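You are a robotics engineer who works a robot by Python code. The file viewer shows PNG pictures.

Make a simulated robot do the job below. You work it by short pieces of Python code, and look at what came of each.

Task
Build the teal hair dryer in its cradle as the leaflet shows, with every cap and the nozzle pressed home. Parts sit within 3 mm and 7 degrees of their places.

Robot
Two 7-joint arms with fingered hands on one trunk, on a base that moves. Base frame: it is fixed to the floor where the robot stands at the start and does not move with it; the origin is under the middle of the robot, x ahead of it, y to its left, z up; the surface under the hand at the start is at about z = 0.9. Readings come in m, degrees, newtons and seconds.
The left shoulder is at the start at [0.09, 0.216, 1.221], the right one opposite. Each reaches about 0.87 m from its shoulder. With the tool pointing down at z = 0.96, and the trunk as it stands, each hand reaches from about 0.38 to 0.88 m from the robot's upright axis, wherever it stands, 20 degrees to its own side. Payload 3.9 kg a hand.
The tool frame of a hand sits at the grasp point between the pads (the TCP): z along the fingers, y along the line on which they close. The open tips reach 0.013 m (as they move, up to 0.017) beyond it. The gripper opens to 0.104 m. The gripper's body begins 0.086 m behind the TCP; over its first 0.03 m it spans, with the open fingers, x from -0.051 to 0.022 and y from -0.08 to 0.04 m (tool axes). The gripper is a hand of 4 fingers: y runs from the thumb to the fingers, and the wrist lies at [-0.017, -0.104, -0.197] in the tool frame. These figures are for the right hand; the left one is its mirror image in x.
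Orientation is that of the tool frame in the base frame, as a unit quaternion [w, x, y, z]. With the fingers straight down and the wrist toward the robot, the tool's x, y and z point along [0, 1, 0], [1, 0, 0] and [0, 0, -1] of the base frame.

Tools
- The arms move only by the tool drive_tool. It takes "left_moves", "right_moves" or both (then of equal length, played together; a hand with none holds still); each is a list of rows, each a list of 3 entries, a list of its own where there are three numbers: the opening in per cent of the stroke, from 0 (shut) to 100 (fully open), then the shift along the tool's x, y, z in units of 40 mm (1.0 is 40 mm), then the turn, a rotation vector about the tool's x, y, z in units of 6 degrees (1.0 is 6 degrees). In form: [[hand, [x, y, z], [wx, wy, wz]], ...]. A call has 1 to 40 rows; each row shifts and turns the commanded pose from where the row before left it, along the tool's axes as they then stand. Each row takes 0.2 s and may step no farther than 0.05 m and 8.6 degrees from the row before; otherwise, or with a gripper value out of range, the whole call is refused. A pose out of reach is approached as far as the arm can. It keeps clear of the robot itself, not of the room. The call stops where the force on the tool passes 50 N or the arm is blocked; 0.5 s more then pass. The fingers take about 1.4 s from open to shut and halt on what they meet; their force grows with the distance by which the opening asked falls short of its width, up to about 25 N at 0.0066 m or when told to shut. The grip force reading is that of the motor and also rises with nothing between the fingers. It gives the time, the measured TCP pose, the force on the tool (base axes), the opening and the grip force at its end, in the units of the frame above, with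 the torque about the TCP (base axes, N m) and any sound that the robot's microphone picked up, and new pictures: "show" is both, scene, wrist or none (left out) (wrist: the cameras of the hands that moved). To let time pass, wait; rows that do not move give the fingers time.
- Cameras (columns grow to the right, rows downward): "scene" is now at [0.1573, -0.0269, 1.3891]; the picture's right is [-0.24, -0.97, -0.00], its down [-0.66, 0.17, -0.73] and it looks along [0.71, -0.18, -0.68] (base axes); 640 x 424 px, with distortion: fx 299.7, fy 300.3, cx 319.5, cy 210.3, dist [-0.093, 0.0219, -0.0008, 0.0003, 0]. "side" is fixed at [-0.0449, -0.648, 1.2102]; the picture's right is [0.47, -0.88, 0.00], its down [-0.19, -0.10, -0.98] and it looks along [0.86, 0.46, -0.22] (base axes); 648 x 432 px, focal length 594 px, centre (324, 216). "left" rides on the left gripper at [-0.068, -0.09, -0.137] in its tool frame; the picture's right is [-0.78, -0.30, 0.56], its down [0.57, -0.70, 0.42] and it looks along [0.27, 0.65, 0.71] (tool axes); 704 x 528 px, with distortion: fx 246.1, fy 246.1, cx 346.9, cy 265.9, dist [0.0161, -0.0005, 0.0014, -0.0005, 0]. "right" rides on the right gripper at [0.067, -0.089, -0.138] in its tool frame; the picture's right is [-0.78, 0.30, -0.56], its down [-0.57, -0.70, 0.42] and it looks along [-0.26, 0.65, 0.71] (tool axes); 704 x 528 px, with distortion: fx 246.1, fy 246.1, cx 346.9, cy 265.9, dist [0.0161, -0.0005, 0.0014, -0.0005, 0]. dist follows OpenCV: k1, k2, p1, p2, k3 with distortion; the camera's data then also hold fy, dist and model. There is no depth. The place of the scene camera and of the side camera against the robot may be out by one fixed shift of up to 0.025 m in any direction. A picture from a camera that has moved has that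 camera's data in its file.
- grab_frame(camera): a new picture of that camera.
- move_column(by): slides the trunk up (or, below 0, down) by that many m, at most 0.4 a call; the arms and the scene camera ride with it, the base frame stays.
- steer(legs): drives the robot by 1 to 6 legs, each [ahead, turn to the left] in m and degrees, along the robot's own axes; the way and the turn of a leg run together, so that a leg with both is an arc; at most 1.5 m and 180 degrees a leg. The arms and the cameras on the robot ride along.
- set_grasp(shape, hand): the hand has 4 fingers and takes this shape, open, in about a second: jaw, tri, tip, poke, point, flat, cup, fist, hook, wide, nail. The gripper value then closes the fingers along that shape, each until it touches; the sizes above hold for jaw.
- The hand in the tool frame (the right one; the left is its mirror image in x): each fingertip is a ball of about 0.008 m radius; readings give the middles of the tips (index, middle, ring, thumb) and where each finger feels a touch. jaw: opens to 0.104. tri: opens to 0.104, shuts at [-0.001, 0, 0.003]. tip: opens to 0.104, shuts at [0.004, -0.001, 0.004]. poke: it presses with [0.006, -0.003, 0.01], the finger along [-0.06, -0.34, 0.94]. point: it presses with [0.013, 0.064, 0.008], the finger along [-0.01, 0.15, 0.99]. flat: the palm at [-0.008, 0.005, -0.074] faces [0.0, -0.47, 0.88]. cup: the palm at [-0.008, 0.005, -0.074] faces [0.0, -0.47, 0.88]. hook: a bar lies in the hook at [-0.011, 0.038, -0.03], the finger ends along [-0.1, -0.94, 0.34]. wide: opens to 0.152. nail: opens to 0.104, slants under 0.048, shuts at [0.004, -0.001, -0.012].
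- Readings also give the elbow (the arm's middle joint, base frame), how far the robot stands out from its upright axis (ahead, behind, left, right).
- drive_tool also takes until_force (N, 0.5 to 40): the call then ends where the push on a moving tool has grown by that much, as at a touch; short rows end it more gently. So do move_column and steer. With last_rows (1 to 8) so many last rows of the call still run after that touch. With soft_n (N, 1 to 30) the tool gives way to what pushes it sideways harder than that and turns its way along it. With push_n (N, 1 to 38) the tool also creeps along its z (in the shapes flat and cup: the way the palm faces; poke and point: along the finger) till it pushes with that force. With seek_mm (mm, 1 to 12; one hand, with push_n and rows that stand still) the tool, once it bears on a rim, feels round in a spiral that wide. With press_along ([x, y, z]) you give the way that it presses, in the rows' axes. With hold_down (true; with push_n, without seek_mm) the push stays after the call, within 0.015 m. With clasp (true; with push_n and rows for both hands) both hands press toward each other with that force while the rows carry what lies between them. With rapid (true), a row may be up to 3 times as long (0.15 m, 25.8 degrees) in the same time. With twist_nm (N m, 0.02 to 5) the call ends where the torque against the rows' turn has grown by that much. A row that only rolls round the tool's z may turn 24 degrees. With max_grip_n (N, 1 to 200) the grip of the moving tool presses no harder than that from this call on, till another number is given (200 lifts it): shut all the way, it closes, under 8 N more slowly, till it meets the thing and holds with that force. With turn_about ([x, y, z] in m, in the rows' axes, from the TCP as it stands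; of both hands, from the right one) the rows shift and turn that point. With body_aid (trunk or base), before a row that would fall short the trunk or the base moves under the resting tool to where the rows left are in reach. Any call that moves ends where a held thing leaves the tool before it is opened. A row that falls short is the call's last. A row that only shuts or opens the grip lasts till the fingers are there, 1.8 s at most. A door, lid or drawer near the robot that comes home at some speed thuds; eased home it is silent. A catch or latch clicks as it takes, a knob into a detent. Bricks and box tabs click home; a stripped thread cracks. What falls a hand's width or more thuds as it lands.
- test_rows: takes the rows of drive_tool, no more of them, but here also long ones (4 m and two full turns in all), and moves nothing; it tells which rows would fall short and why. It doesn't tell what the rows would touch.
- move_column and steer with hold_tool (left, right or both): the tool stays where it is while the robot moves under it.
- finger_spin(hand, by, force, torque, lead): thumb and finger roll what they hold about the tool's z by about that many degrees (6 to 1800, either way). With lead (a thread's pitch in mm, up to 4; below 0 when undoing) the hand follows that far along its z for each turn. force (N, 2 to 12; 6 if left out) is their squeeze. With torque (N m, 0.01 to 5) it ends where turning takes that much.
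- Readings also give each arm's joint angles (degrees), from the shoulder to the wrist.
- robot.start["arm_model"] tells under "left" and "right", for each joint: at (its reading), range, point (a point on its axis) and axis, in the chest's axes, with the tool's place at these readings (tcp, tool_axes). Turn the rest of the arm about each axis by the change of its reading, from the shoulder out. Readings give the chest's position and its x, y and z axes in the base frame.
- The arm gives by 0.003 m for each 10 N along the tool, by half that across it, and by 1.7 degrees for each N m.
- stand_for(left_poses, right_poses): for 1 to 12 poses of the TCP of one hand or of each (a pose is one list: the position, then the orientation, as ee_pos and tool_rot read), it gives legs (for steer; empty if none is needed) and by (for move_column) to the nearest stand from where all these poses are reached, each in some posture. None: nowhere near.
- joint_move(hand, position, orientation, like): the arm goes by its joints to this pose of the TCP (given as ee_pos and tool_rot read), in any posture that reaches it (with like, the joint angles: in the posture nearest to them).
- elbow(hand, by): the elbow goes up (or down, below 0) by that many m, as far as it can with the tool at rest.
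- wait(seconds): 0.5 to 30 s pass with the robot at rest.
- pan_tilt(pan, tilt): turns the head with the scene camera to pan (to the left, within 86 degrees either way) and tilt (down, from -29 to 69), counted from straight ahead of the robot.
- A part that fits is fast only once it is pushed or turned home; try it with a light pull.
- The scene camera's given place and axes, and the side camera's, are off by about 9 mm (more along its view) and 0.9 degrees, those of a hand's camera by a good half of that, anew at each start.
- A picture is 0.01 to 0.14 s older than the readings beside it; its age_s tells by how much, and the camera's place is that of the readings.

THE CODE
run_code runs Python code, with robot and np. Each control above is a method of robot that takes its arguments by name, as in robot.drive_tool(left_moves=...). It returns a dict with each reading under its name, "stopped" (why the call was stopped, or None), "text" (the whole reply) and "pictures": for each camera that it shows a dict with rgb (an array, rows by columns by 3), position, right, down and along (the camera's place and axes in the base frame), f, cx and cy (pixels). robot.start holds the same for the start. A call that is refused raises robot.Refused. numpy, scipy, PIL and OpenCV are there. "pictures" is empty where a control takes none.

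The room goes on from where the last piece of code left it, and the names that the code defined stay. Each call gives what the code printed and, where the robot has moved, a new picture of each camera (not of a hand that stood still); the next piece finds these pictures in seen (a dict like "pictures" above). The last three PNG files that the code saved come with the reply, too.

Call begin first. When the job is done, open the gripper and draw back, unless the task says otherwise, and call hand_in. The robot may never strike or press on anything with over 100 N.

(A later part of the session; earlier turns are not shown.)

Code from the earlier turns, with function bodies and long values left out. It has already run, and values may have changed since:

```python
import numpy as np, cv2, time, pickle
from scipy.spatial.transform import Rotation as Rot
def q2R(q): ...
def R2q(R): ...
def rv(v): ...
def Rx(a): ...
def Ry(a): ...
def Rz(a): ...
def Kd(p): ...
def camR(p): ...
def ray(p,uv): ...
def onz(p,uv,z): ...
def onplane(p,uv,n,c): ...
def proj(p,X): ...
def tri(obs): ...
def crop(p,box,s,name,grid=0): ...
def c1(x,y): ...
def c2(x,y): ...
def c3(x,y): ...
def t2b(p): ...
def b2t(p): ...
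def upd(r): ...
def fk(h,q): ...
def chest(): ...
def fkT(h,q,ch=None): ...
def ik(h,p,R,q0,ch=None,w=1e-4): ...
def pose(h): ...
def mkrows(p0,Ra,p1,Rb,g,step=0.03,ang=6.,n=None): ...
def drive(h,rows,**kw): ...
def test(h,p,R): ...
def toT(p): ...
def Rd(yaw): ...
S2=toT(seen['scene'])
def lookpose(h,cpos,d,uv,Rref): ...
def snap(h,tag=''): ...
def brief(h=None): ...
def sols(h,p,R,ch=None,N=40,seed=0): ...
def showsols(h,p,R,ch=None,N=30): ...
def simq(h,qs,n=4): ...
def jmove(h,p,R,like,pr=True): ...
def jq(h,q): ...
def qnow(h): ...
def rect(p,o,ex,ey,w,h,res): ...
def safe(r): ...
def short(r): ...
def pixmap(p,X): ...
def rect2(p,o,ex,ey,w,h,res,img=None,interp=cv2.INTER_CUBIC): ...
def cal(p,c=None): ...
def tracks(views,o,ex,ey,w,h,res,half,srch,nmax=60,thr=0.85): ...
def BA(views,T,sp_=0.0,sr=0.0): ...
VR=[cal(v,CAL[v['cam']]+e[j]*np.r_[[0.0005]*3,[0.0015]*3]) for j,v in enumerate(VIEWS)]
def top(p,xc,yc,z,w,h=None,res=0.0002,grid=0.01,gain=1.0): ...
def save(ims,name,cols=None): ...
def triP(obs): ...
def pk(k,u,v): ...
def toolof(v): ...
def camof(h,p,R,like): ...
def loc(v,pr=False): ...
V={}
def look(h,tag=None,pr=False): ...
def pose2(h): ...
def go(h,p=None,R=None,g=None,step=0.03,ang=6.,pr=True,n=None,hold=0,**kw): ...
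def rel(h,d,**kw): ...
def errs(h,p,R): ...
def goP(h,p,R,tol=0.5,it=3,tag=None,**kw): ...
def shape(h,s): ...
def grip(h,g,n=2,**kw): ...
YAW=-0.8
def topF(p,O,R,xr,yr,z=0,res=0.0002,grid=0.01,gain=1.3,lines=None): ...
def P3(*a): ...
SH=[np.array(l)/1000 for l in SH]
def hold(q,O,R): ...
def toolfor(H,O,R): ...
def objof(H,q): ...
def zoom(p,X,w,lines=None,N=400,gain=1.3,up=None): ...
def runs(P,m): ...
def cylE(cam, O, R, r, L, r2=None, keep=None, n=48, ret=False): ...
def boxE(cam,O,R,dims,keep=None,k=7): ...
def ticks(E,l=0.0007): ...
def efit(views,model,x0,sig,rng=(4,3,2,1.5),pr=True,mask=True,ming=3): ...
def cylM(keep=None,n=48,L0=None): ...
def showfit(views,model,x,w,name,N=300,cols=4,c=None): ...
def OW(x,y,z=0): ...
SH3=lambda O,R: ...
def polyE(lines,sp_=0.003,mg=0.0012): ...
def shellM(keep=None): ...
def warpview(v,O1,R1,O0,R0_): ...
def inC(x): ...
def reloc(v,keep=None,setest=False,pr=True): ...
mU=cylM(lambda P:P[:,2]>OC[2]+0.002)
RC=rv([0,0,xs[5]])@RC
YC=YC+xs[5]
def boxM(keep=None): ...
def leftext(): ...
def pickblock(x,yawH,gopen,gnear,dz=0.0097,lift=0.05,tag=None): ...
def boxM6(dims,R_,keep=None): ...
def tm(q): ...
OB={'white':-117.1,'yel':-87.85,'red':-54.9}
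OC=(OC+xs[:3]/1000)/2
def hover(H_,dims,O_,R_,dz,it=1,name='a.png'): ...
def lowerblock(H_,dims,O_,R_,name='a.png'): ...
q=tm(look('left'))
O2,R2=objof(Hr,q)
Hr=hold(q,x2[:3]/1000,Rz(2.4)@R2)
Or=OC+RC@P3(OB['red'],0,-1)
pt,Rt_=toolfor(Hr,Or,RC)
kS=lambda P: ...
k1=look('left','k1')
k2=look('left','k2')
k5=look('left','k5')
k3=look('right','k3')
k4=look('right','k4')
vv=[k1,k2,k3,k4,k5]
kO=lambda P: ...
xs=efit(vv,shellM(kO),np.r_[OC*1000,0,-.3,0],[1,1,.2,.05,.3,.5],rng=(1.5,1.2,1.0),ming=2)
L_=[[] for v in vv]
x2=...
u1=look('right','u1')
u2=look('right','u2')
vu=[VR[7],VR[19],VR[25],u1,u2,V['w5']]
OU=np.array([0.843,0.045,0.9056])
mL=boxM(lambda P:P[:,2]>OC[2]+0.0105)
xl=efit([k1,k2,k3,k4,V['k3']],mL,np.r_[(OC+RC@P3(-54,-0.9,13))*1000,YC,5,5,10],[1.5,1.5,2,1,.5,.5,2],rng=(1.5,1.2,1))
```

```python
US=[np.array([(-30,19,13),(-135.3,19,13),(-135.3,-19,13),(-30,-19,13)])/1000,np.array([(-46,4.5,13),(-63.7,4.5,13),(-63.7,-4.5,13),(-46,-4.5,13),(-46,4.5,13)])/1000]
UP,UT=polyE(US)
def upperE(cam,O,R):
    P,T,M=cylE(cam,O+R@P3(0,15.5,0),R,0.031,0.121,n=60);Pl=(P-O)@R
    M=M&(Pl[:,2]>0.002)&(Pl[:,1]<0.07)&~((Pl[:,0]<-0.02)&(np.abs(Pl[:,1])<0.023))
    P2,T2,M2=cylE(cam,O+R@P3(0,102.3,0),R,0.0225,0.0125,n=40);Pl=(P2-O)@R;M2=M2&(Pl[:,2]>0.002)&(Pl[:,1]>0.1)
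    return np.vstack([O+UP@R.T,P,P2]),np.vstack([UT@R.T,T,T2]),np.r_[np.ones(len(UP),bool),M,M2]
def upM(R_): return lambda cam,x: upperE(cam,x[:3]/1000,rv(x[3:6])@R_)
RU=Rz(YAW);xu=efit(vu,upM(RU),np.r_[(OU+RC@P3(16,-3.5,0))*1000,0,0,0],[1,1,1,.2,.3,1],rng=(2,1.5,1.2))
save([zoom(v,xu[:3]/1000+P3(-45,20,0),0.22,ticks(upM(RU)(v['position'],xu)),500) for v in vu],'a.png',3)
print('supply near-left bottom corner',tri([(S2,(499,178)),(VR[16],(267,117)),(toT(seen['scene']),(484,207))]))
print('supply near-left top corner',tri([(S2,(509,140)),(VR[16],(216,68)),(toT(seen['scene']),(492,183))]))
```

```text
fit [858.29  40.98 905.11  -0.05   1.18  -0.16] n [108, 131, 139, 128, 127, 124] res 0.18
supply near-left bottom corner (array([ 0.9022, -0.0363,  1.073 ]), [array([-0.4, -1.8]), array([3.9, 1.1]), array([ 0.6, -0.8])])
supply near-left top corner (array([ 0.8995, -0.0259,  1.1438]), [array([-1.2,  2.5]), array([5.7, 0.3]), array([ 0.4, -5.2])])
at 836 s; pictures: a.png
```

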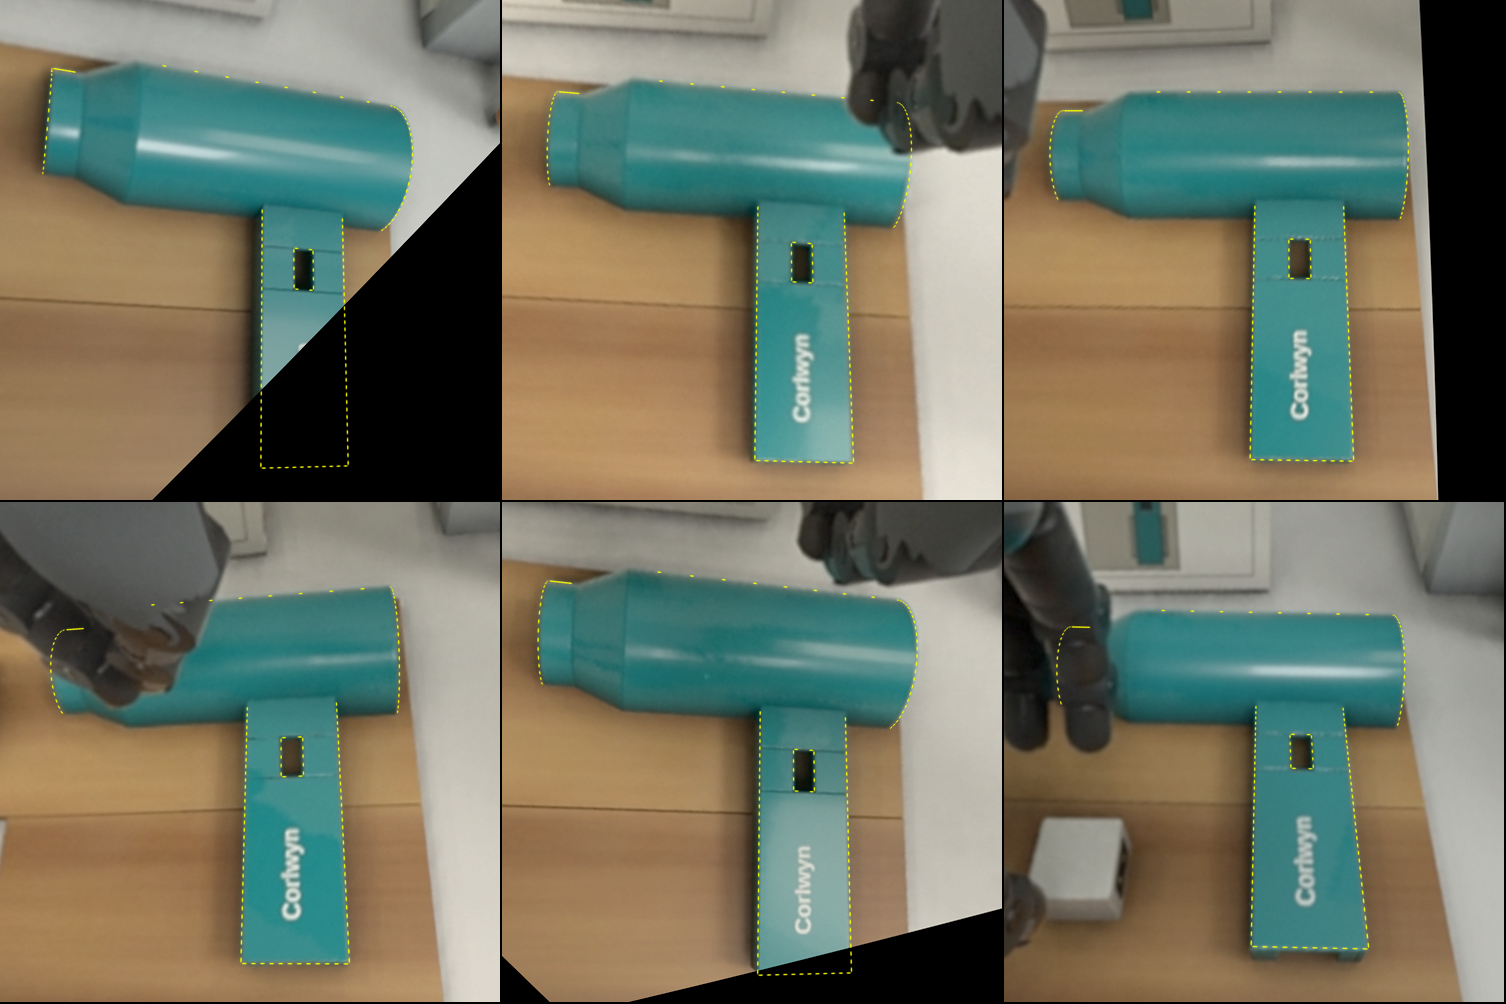

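```python
US=[l+P3(0,0,1) for l in US];UP,UT=polyE(US)
xu=efit(vu,upM(RU),xu*[1,1,1,0,0,1],[1,1,1,.2,.3,1],rng=(2,1.5,1.2))
go('right',(0.76,-0.04,1.06),Rd(20),pr=False)
go('right',(0.72,-0.13,1.06),Rd(20))
OUp=xu[:3]/1000;OUp[2]=0.9055;RUp=Rz(xu[5])@RU;yu=YAW+xu[5]
pg=OUp+RUp@P3(0.8,35,13.4)
go('left',(0.82,0.25,1.05),Rd(yu),g=78,pr=False)
go('left',pg+[0,0,0.08],Rd(yu))
goP('left',pg+[0,0,0.035],Rd(yu),it=1,step=0.015)
r=go('left',pg,Rd(yu),step=0.005,until_force=3,pr=False)
q=goP('left',pg,Rd(yu),it=2)
grip('left',66)
grip('left',0,max_grip_n=11)
q=look('left','u3');Hu=hold(q,OUp,RUp)
rel('left',[0,0,0.015],step=0.004)
q2=tm(look('left','u4'));qr=look('right');O2,R2=objof(Hu,q2)
x2=efit([q2,qr],upM(R2),np.r_[O2*1000,0,0,0],[1,1,1,1,1,1],rng=(2,1.5,1.2));print(x2[:3]-O2*1000)
save([zoom(v,O2+P3(-40,0,0),0.2,ticks(upM(R2)(v['position'],x2)),650) for v in(q2,qr)],'a.png')
```

```text
fit [858.43  40.99 904.95  -0.08   0.54  -0.15] n [108, 131, 139, 128, 128, 125] res 0.17
right p [ 0.7193 -0.1287  1.0575] y [0.939 0.343 0.002] z [ 0.002 -0.    -1.   ] F [-0.2  0.1 -0.4] M [-0.01  0.01  0.04] w 0.0 g 25.0 elb [ 0.35 -0.39  1.21] q [ 13  77 -17 135  57 -64  36]
left p [0.8608 0.0754 0.9981] y [ 1.    -0.019  0.001] z [ 0.001  0.002 -1.   ] F [-0.1 -0.1 -0.1] M [-0.02 -0.01  0.01] w 0.0803 g 0.0 elb [0.52 0.33 1.1 ] q [ 48  12 -46  83  14 -83  55]
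left at [859.1  75.5 953.7] err [0.8 0.5 0.2] [-0.13  0.02 -0.2 ] it 0 n 44 F [-0.4 -0.6 -0.1] w 0.0803 elb [0.52 0.34 1.09]
left at [859.7  75.6 919.4] err [ 0.1  0.3 -0.5] [ 0.31 -0.1   0.03] it 1 n 41 F [0.2 1.1 0.3] w 0.0803 elb [0.51 0.34 1.09]
left p [0.8599 0.0759 0.9194] y [ 1.    -0.015 -0.004] z [-0.004 -0.005 -1.   ] F [ 0.7 -0.4 -0.1] M [0. 0. 0.] w 0.0677 g 0.0 elb [0.51 0.34 1.08] q [ 45  12 -52  77  12 -73  60]
  tips [[-11, 40, 4], [11, 42, 4], [30, -7, -54], [0, -42, 3]]
left p [0.8599 0.0759 0.9194] y [ 1.    -0.015 -0.004] z [-0.004 -0.005 -1.   ] F [-0.7 -1.6  0.3] M [-0.02  0.05 -0.02] w 0.0533 g 11.2 elb [0.51 0.34 1.08] q [ 45  12 -52  77  12 -73  60]
  >> None ['left_touch: [[-0.0093, 0.0283, 0.0053], [0.0107, 0.028, 0.0041], -, [0.0, -0.0315, 0.0044]]']
  tips [[-10, 33, 4], [11, 34, 5], [30, -8, -56], [0, -37, 3]]
left p [0.8594 0.0767 0.9342] y [ 1.    -0.015 -0.002] z [-0.002 -0.005 -1.   ] F [ 0.5  0.1 -0.4] M [ 0.01  0.01 -0.01] w 0.0521 g 11.1 elb [0.51 0.34 1.09] q [ 46  13 -51  78  13 -75  59]
  >> None ['left_touch: [[-0.0091, 0.0268, 0.0054], [0.0111, 0.0277, 0.0047], -, [0.0003, -0.0311, 0.0043]]']
fit [857.06  41.35 919.01   0.96  -0.38   0.02] n [103, 153] res 0.32
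[-1.0274  0.2244 -1.2011]
at 865 s; pictures: scene, right, left, side, a.png
```

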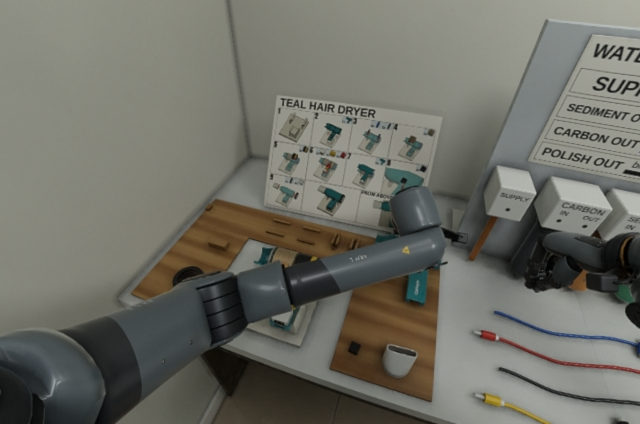

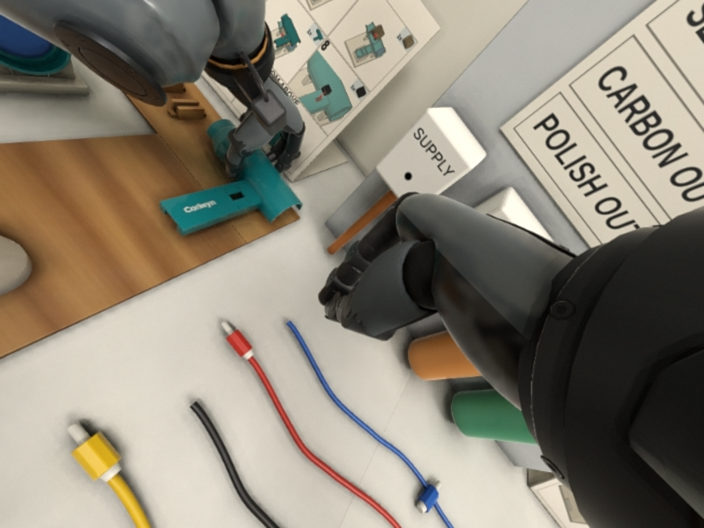

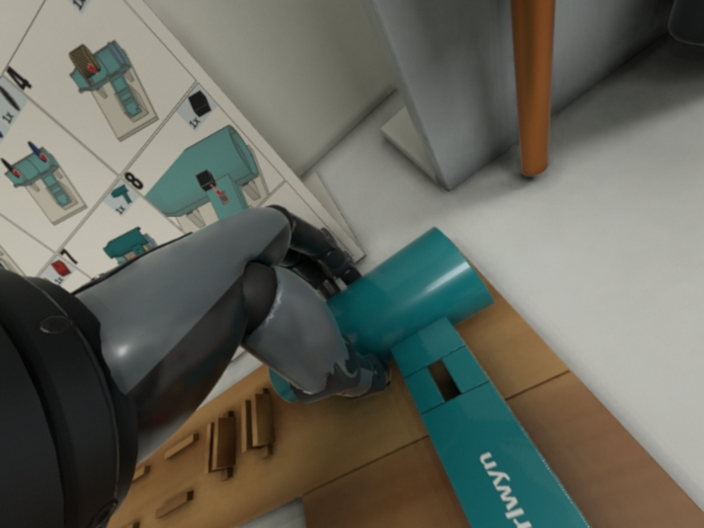

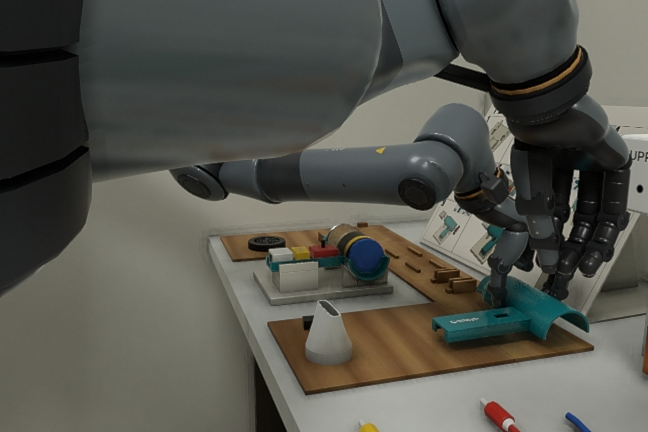

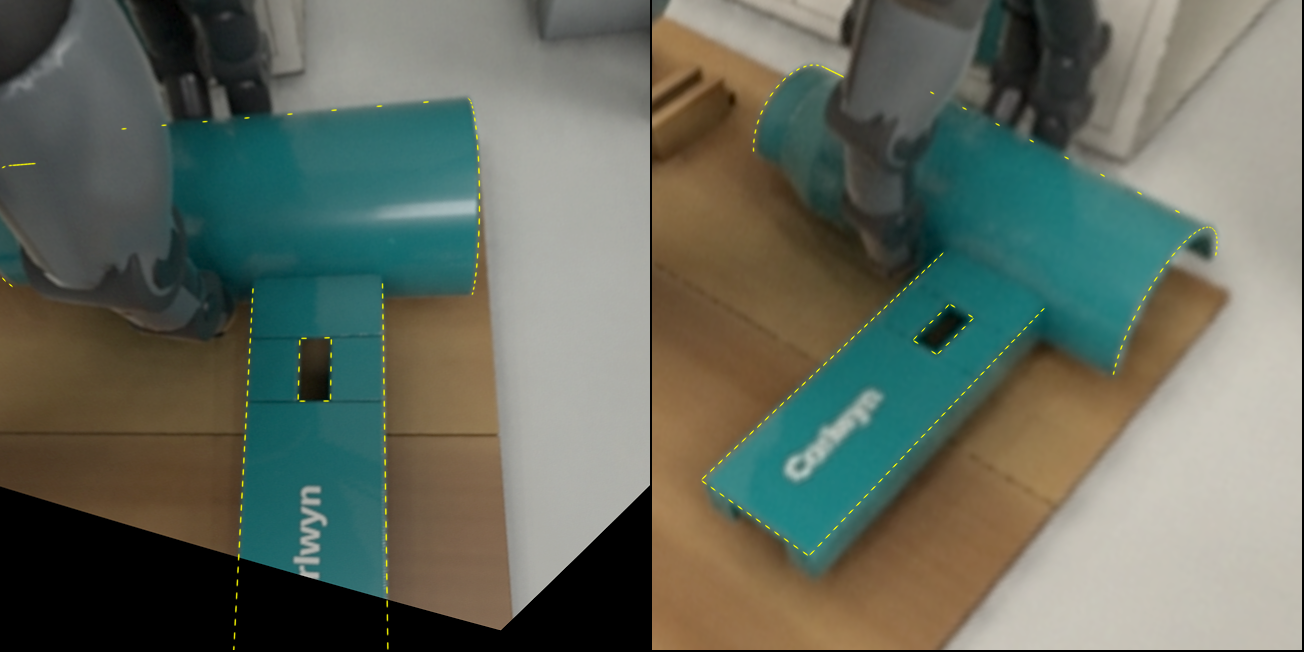

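```python
Hu=hold(q2,x2[:3]/1000,rv(x2[3:]*[0.3,0.5,1])@R2)
OC=np.array([0.7145,0.2762,0.9550]);RC=Rz(-0.55);YC=-0.55
Ou=OC+RC@P3(0,-0.4,0);RCu=Ry(-0.35)@RC
pt,Rt_=toolfor(Hu,Ou,RCu)
rel('left',[0,0,0.10],step=0.012,pr=False)
go('left',pt+[0,0,0.07],Rt_,step=0.015)
go('right',(0.72,0.0,1.05),Rd(30),pr=False)
go('right',(0.71,0.10,1.0),Rd(40))
q=tm(goP('left',pt+[0,0,0.034],Rt_,step=0.008,it=2,tag='u5'));qr=look('right','u6')
O2,R2=objof(Hu,q)
x2=efit([q,qr],upM(RCu),np.r_[O2*1000,np.degrees(Rot.from_matrix(R2@RCu.T).as_rotvec())],[1,1,1,1,1,1],rng=(2,1.5,1.2));print(inC(x2),inC(O2*1000))
save([zoom(v,OC+P3(-40,0,15),0.2,ticks(upM(RCu)(v['position'],x2))+SH3(OC,RC),700) for v in(q,qr)],'a.png')
```

```text
left p [0.7146 0.3129 1.0408] y [ 1.    -0.008  0.001] z [ 0.001 -0.007 -1.   ] F [ 0.   0.1 -0.6] M [-0.   -0.06 -0.05] w 0.0523 g 10.4 elb [0.36 0.52 1.07] q [ 13  44 -21 134  26 -91  45]
  >> None ['left_touch: [[-0.0098, 0.0278, 0.0048], [0.0109, 0.0273, 0.0052], -, [-0.0003, -0.0305, 0.0036]]']
right p [0.7097 0.0989 0.9996] y [0.763 0.646 0.004] z [ 0.004  0.002 -1.   ] F [-0.2 -1.1  0. ] M [ 0.02  0.02 -0.04] w 0.0 g 24.6 elb [ 0.48 -0.28  1.12] q [ 38  45 -53 125  37 -71  37]
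  >> None ['left_touch: [[-0.0103, 0.0286, 0.0055], [0.0116, 0.0277, 0.0053], -, [-0.0002, -0.0301, 0.004]]']
left at [ 717.   309.5 1004.6] err [-0.3  0.7 -0.4] [-0.17  0.    0.11] it 1 n 167 F [-0.1  0.8 -0.5] w 0.052 elb [0.35 0.51 1.06]
fit [716.61 276.16 988.24   2.76   0.12  -0.45] n [90, 123] res 0.31
[ 2.11 -0.02 33.24] [ 0.29 -1.01 34.29]
at 885 s; pictures: scene, right, left, side, a.png
```

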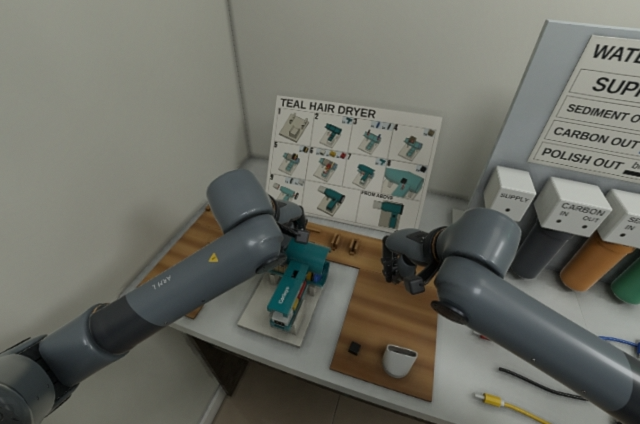

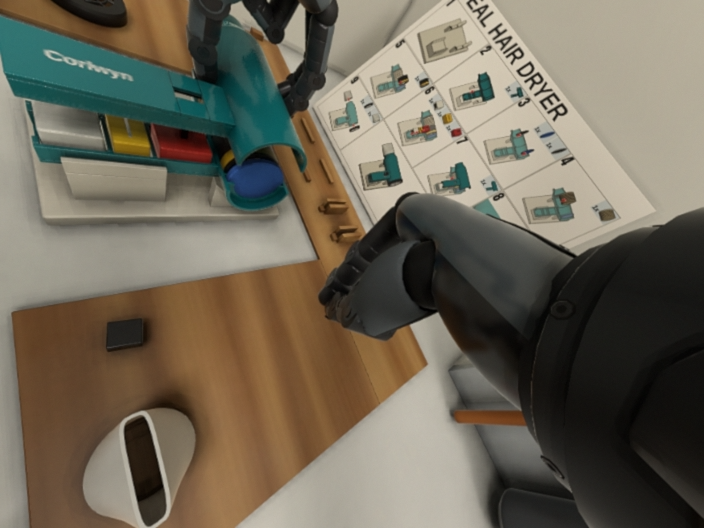

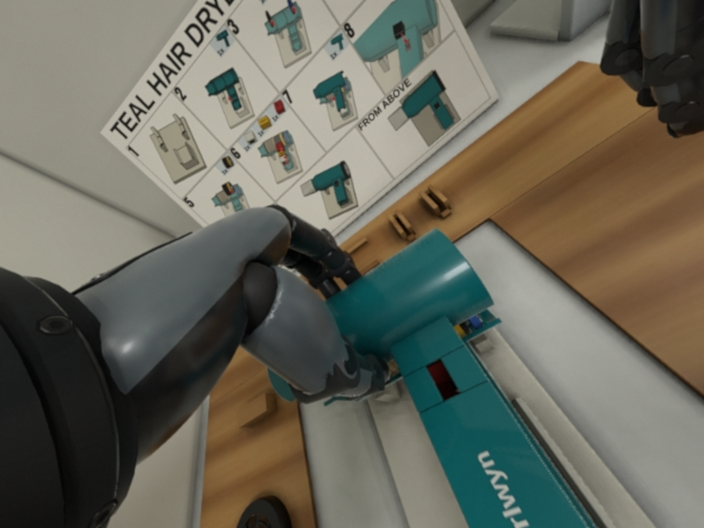

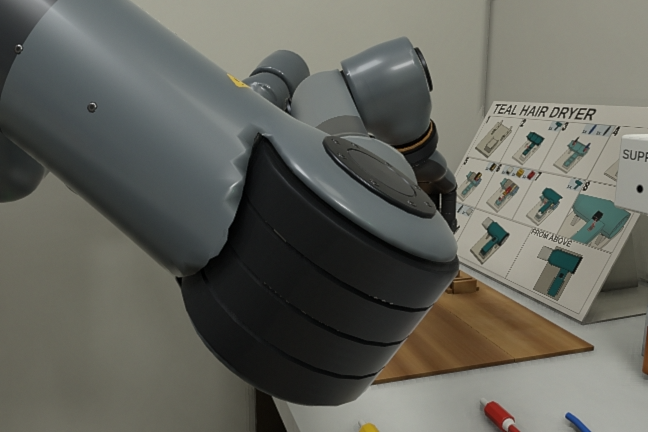

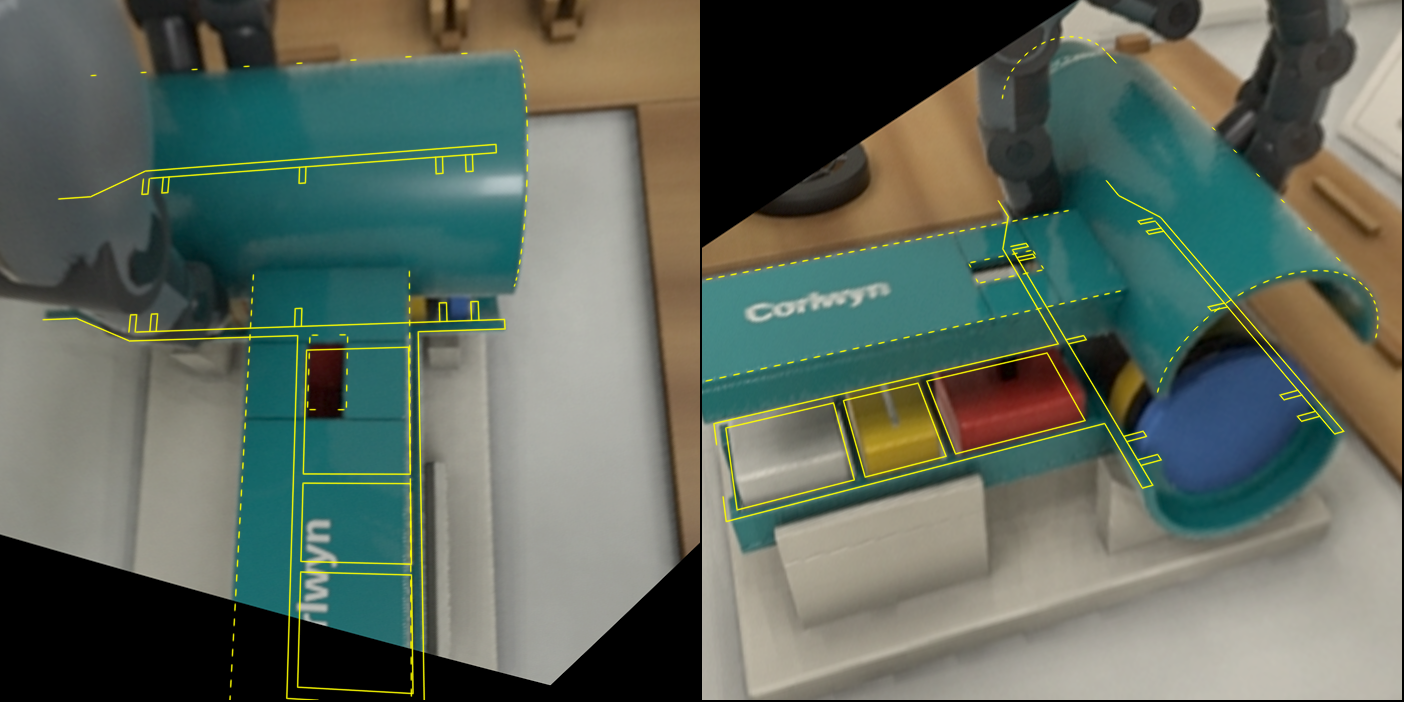

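```python
x0=np.r_[O2*1000,np.degrees(Rot.from_matrix(R2@RCu.T).as_rotvec())]
xa=efit([q],upM(RCu),x0,[1,1,1,1,1,1],rng=(5,4,3,2,1.5,1.2));print(inC(xa))
x2=efit([q,qr],upM(RCu),xa,[1,1,1,1,1,1],rng=(4,3,2,1.5,1.2));print(inC(x2),inC(O2*1000))
save([zoom(v,OC+P3(-40,0,30),0.2,ticks(upM(RCu)(v['position'],x2)),700) for v in(q,qr)],'a.png')
```

```text
fit [716.25 275.91 988.13   1.92   2.52  -0.33] n [94] res 0.23
[ 1.76 -0.28 33.13]
fit [716.62 276.2  988.28   2.88   0.09  -0.46] n [90, 121] res 0.32
[ 2.12  0.02 33.28] [ 0.29 -1.01 34.29]
at 885 s; pictures: a.png
```

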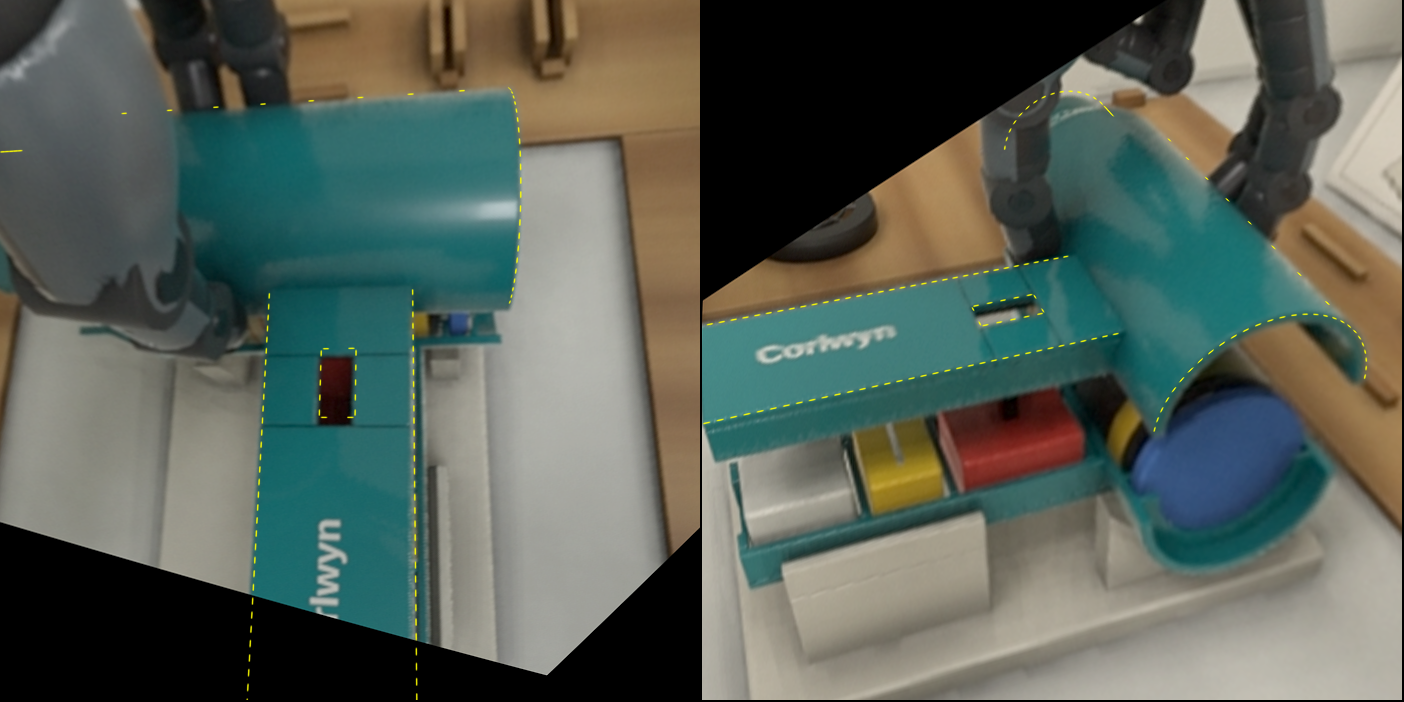

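```python
q=tm(look('left','u7',pr=True));qr=look('right','u8',pr=True)
print(q['tp'],pose('left')[0],qr['tp'],pose('right')[0])
OCr=np.array([0.71475,0.27555,0.9554]);RCr=Rz(-0.8)
save([topF(v,OCr,RCr,(-0.15,0.05),(-0.06,0.03),z=-0.0448,res=0.0003,grid=0.01) for v in(q,qr,k2,k3)],'a.png')
save([topF(v,OC,RC,(-0.06,0.04),(-0.06,0.0),z=0,res=0.00016,grid=0.005) for v in(q,qr,k2,k3)],'b.png')
```

```text
loc left 167 res 0.04 [ 0.1  0.2 -0.4  1.2 -0.2  1.2]
loc right 175 res 0.03 [ 0.9  1.1  1.1 -0.7  1.  -0.3]
[0.717  0.3096 1.0046] [0.7167 0.3095 1.004 ] [0.7113 0.0985 0.9992] [0.7099 0.0988 0.9994]
at 889 s; pictures: a.png, b.png
```

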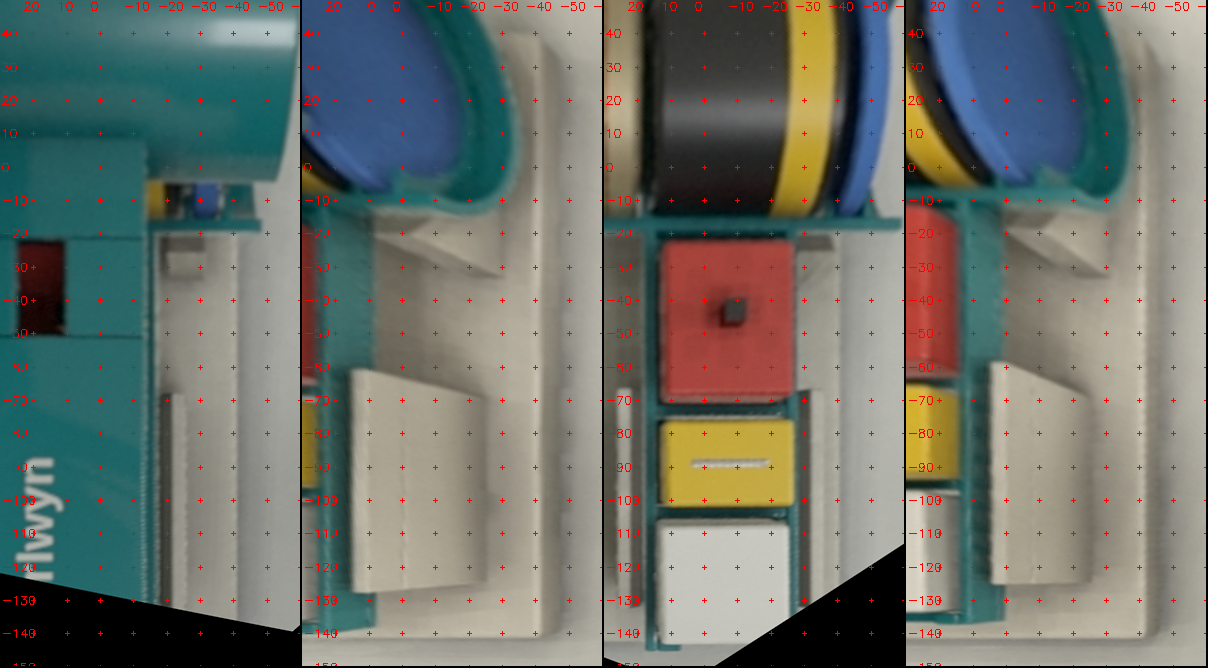

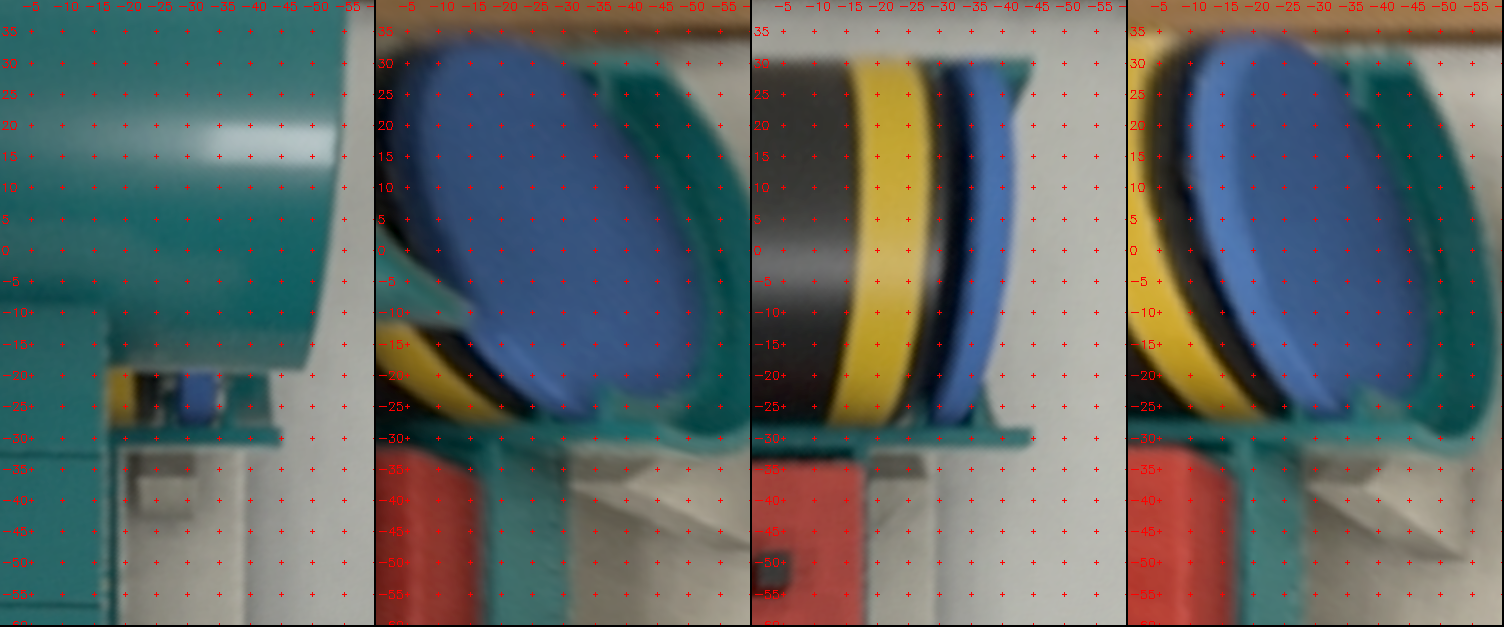

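```python
save([topF(v,OC,RC,(-0.14,0.04),(-0.055,0.03),z=0.047,res=0.0002,grid=0.01) for v in(q,qr)]+[topF(v,OUp,RUp,(-0.14,0.04),(-0.055,0.03),z=0.014,res=0.0002,grid=0.01) for v in(u1,)],'a.png')
print(RC.T@(q['position']-OC),RC.T@(qr['position']-OC),RUp.T@(u1['position']-OUp))
```

```text
[-0.0826 -0.0284  0.1891] [-0.1107 -0.1941  0.1864] [-0.1574 -0.0152  0.2385]
at 889 s; pictures: a.png
```

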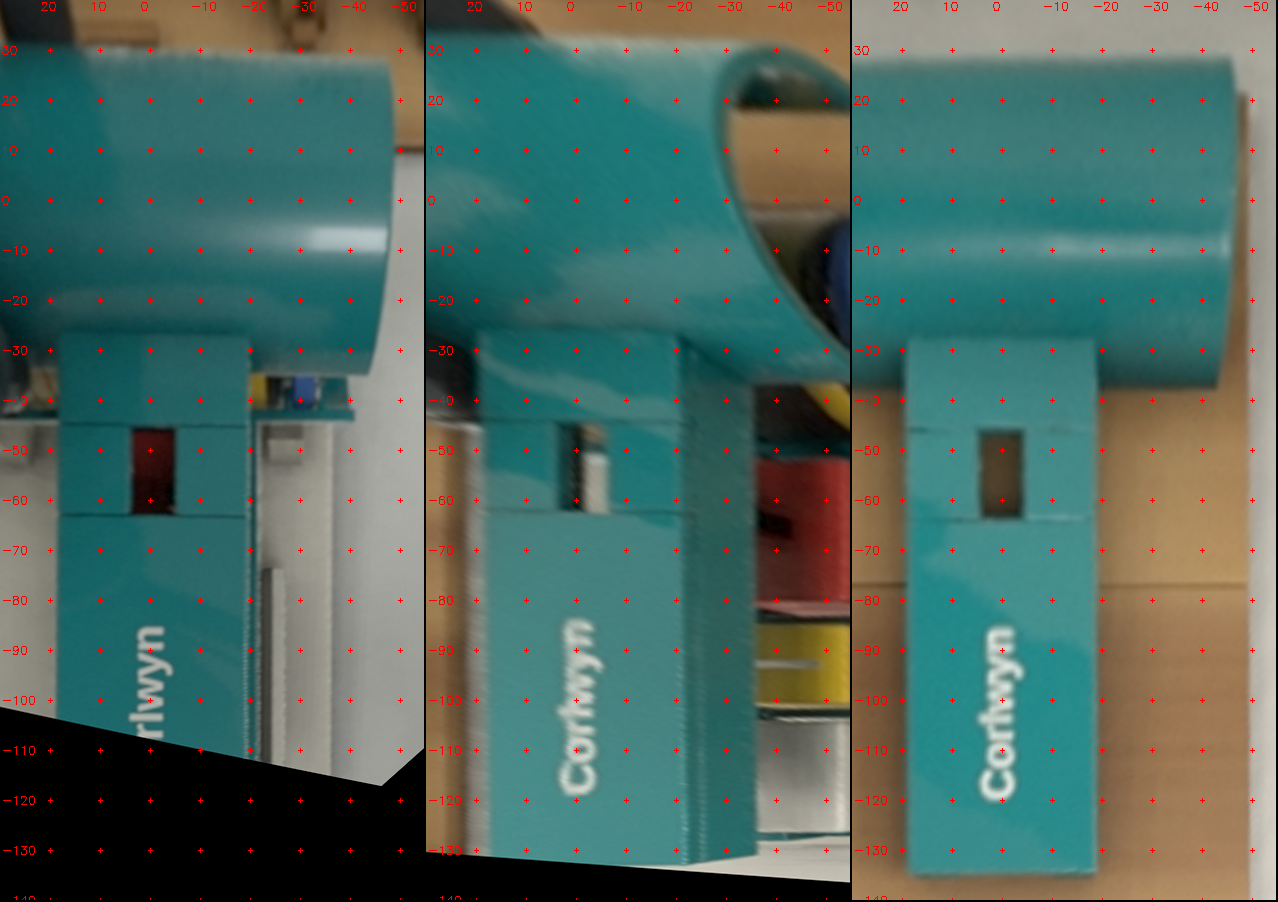

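```python
Hu=hold(q,OC+RC@P3(0.8,-0.25,33),rv([2.3,-0.45,0])@RC)
pt,Rt_=toolfor(Hu,Ou,RCu)
q=tm(goP('left',pt+[0,0,0.014],Rt_,step=0.004,it=2,tag='u9',until_force=2.5));qr=look('right','u10')
save([topF(v,OC,RC,(-0.14,0.04),(-0.055,0.03),z=0.0275,res=0.0002,grid=0.01) for v in(q,qr)],'a.png')
save([zoom(qr,OC+P3(-40,0,10),0.2,None,900)],'b.png')
```

```text
left at [716.2 311.  983.9] err [ 0.  -0.9  0.4] [-0.09  0.05 -0.02] it 1 n 153 F [-0.1  0.  -0.8] w 0.0519 elb [0.34 0.52 1.06]
at 898 s; pictures: scene, left, side, a.png, b.png
```

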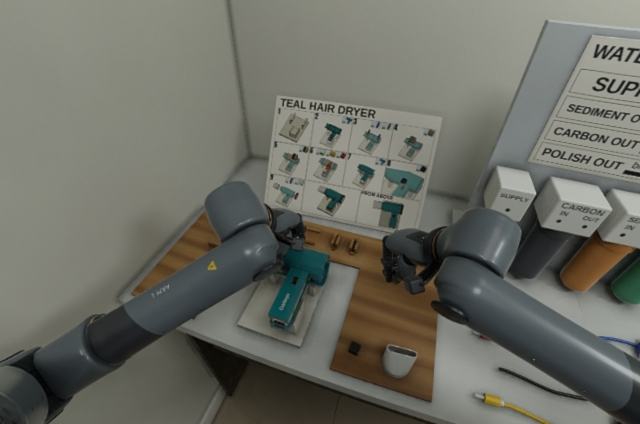

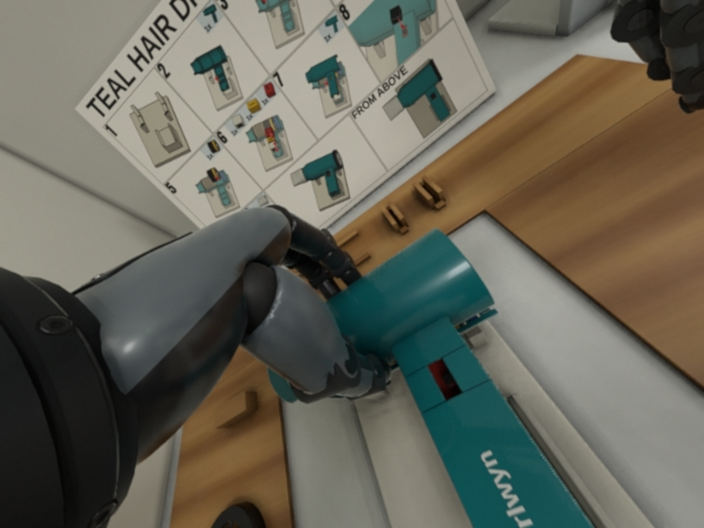

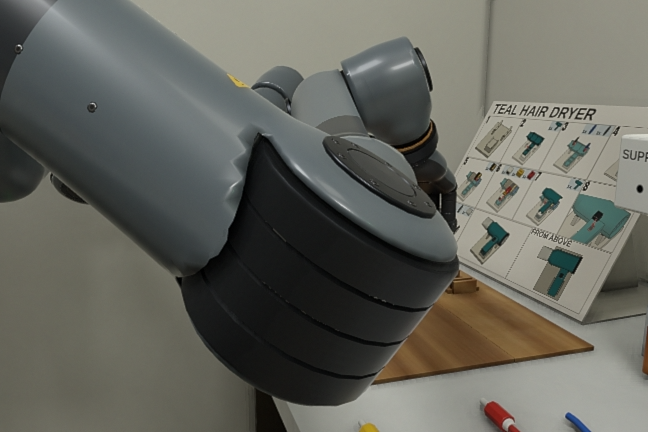

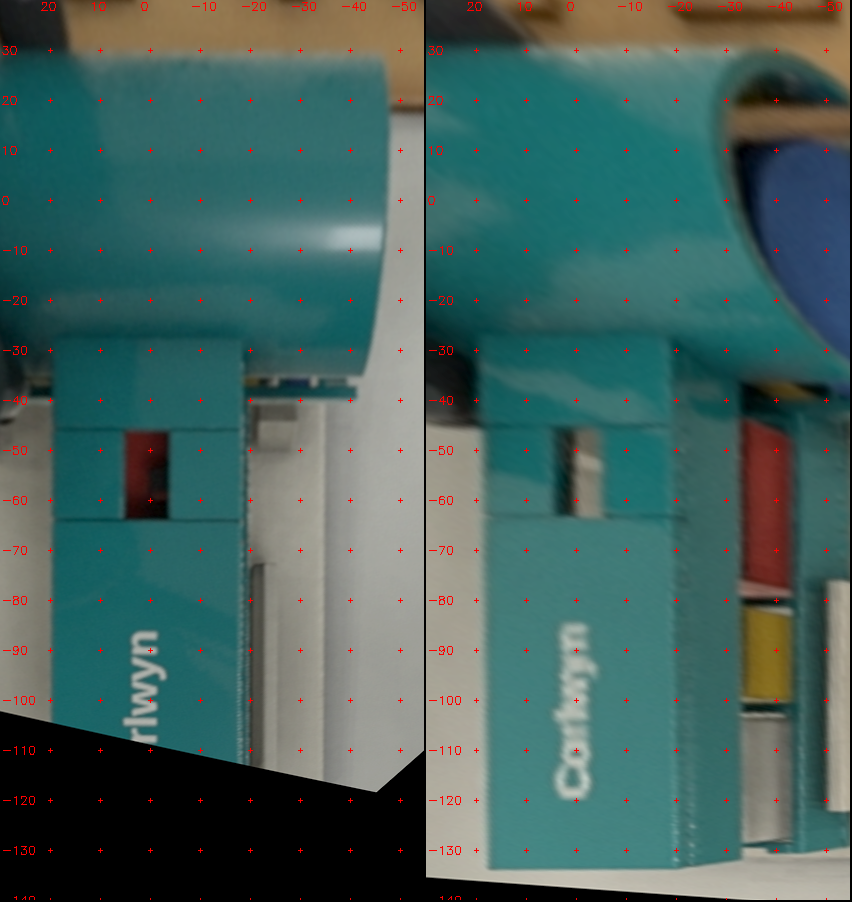

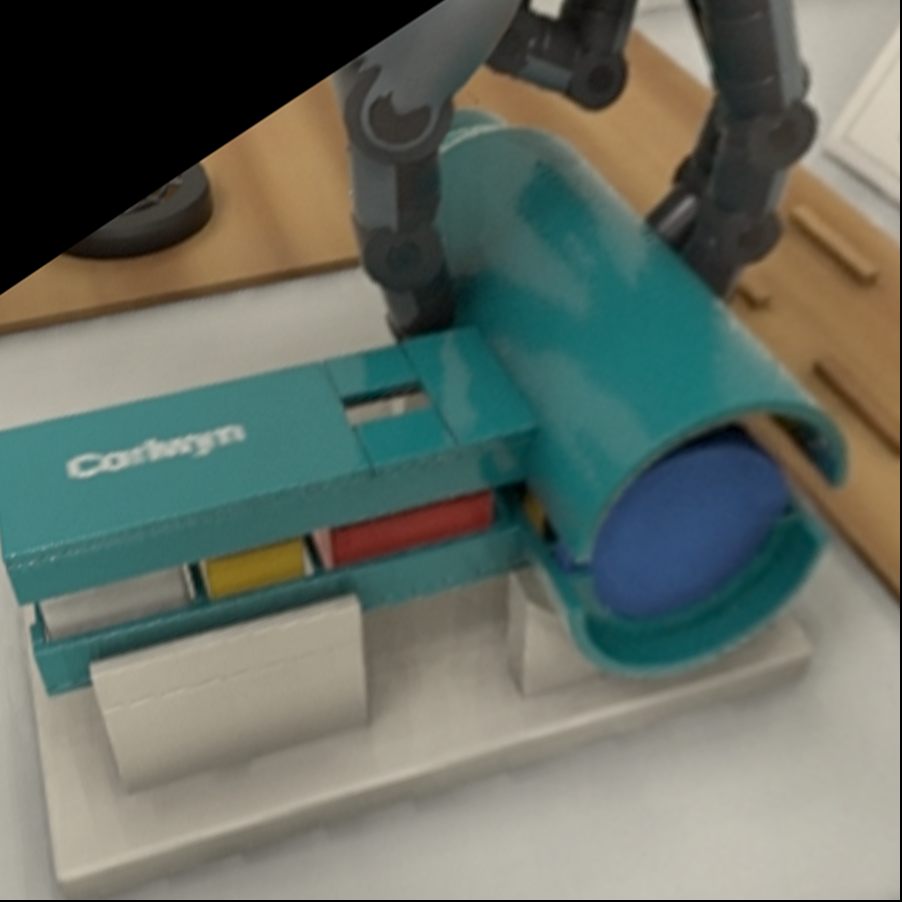

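```python
rel('left',RC@P3(-0.3,-1.0,-1),pr=False)
q=look('left');print(errs('left',pt,Rt_))
r=rel('left',P3(0,0,-16),step=0.0015,until_force=3)
q=tm(look('left','u11'));qr=look('right','u12');print(errs('left',pt,Rt_))
save([topF(v,OC,RC,(-0.14,0.04),(-0.055,0.03),z=0.0135,res=0.0002,grid=0.01) for v in(q,qr)],'a.png')
save([zoom(qr,OC+P3(-40,0,10),0.2,None,900)],'b.png')
```

```text
(array([  0.5016,   0.272 , -12.3696]), array([-0.0804,  0.0388,  0.0077]))
left p [0.7154 0.311  0.9742] y [ 1.    -0.014 -0.006] z [-0.007 -0.045 -0.999] F [1.1 0.3 1.2] M [0.03 0.22 0.  ] w 0.0521 g 10.8 elb [0.33 0.52 1.06] q [  6  43 -24 130  21 -80  44]
  >> stopped in row 8 (left hand): the force on the tool changed by as much as was asked; the commanded pose now lies on the row's line, as far along as the tool got ['left_touch: [[-0.0097, 0.0278, 0.0048], [0.0112, 0.0277, 0.0055], -, [0.0002, -0.0306, 0.0037]]', "stopped in row 8 (left hand): the force on the tool changed by as much as was asked; the commanded pose now lies on the row's line, as far along as the tool got"]
(array([ 0.6441,  0.3739, -4.1374]), array([-0.0329, -0.2227,  0.1149]))
at 908 s; pictures: scene, left, side, a.png, b.png
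```

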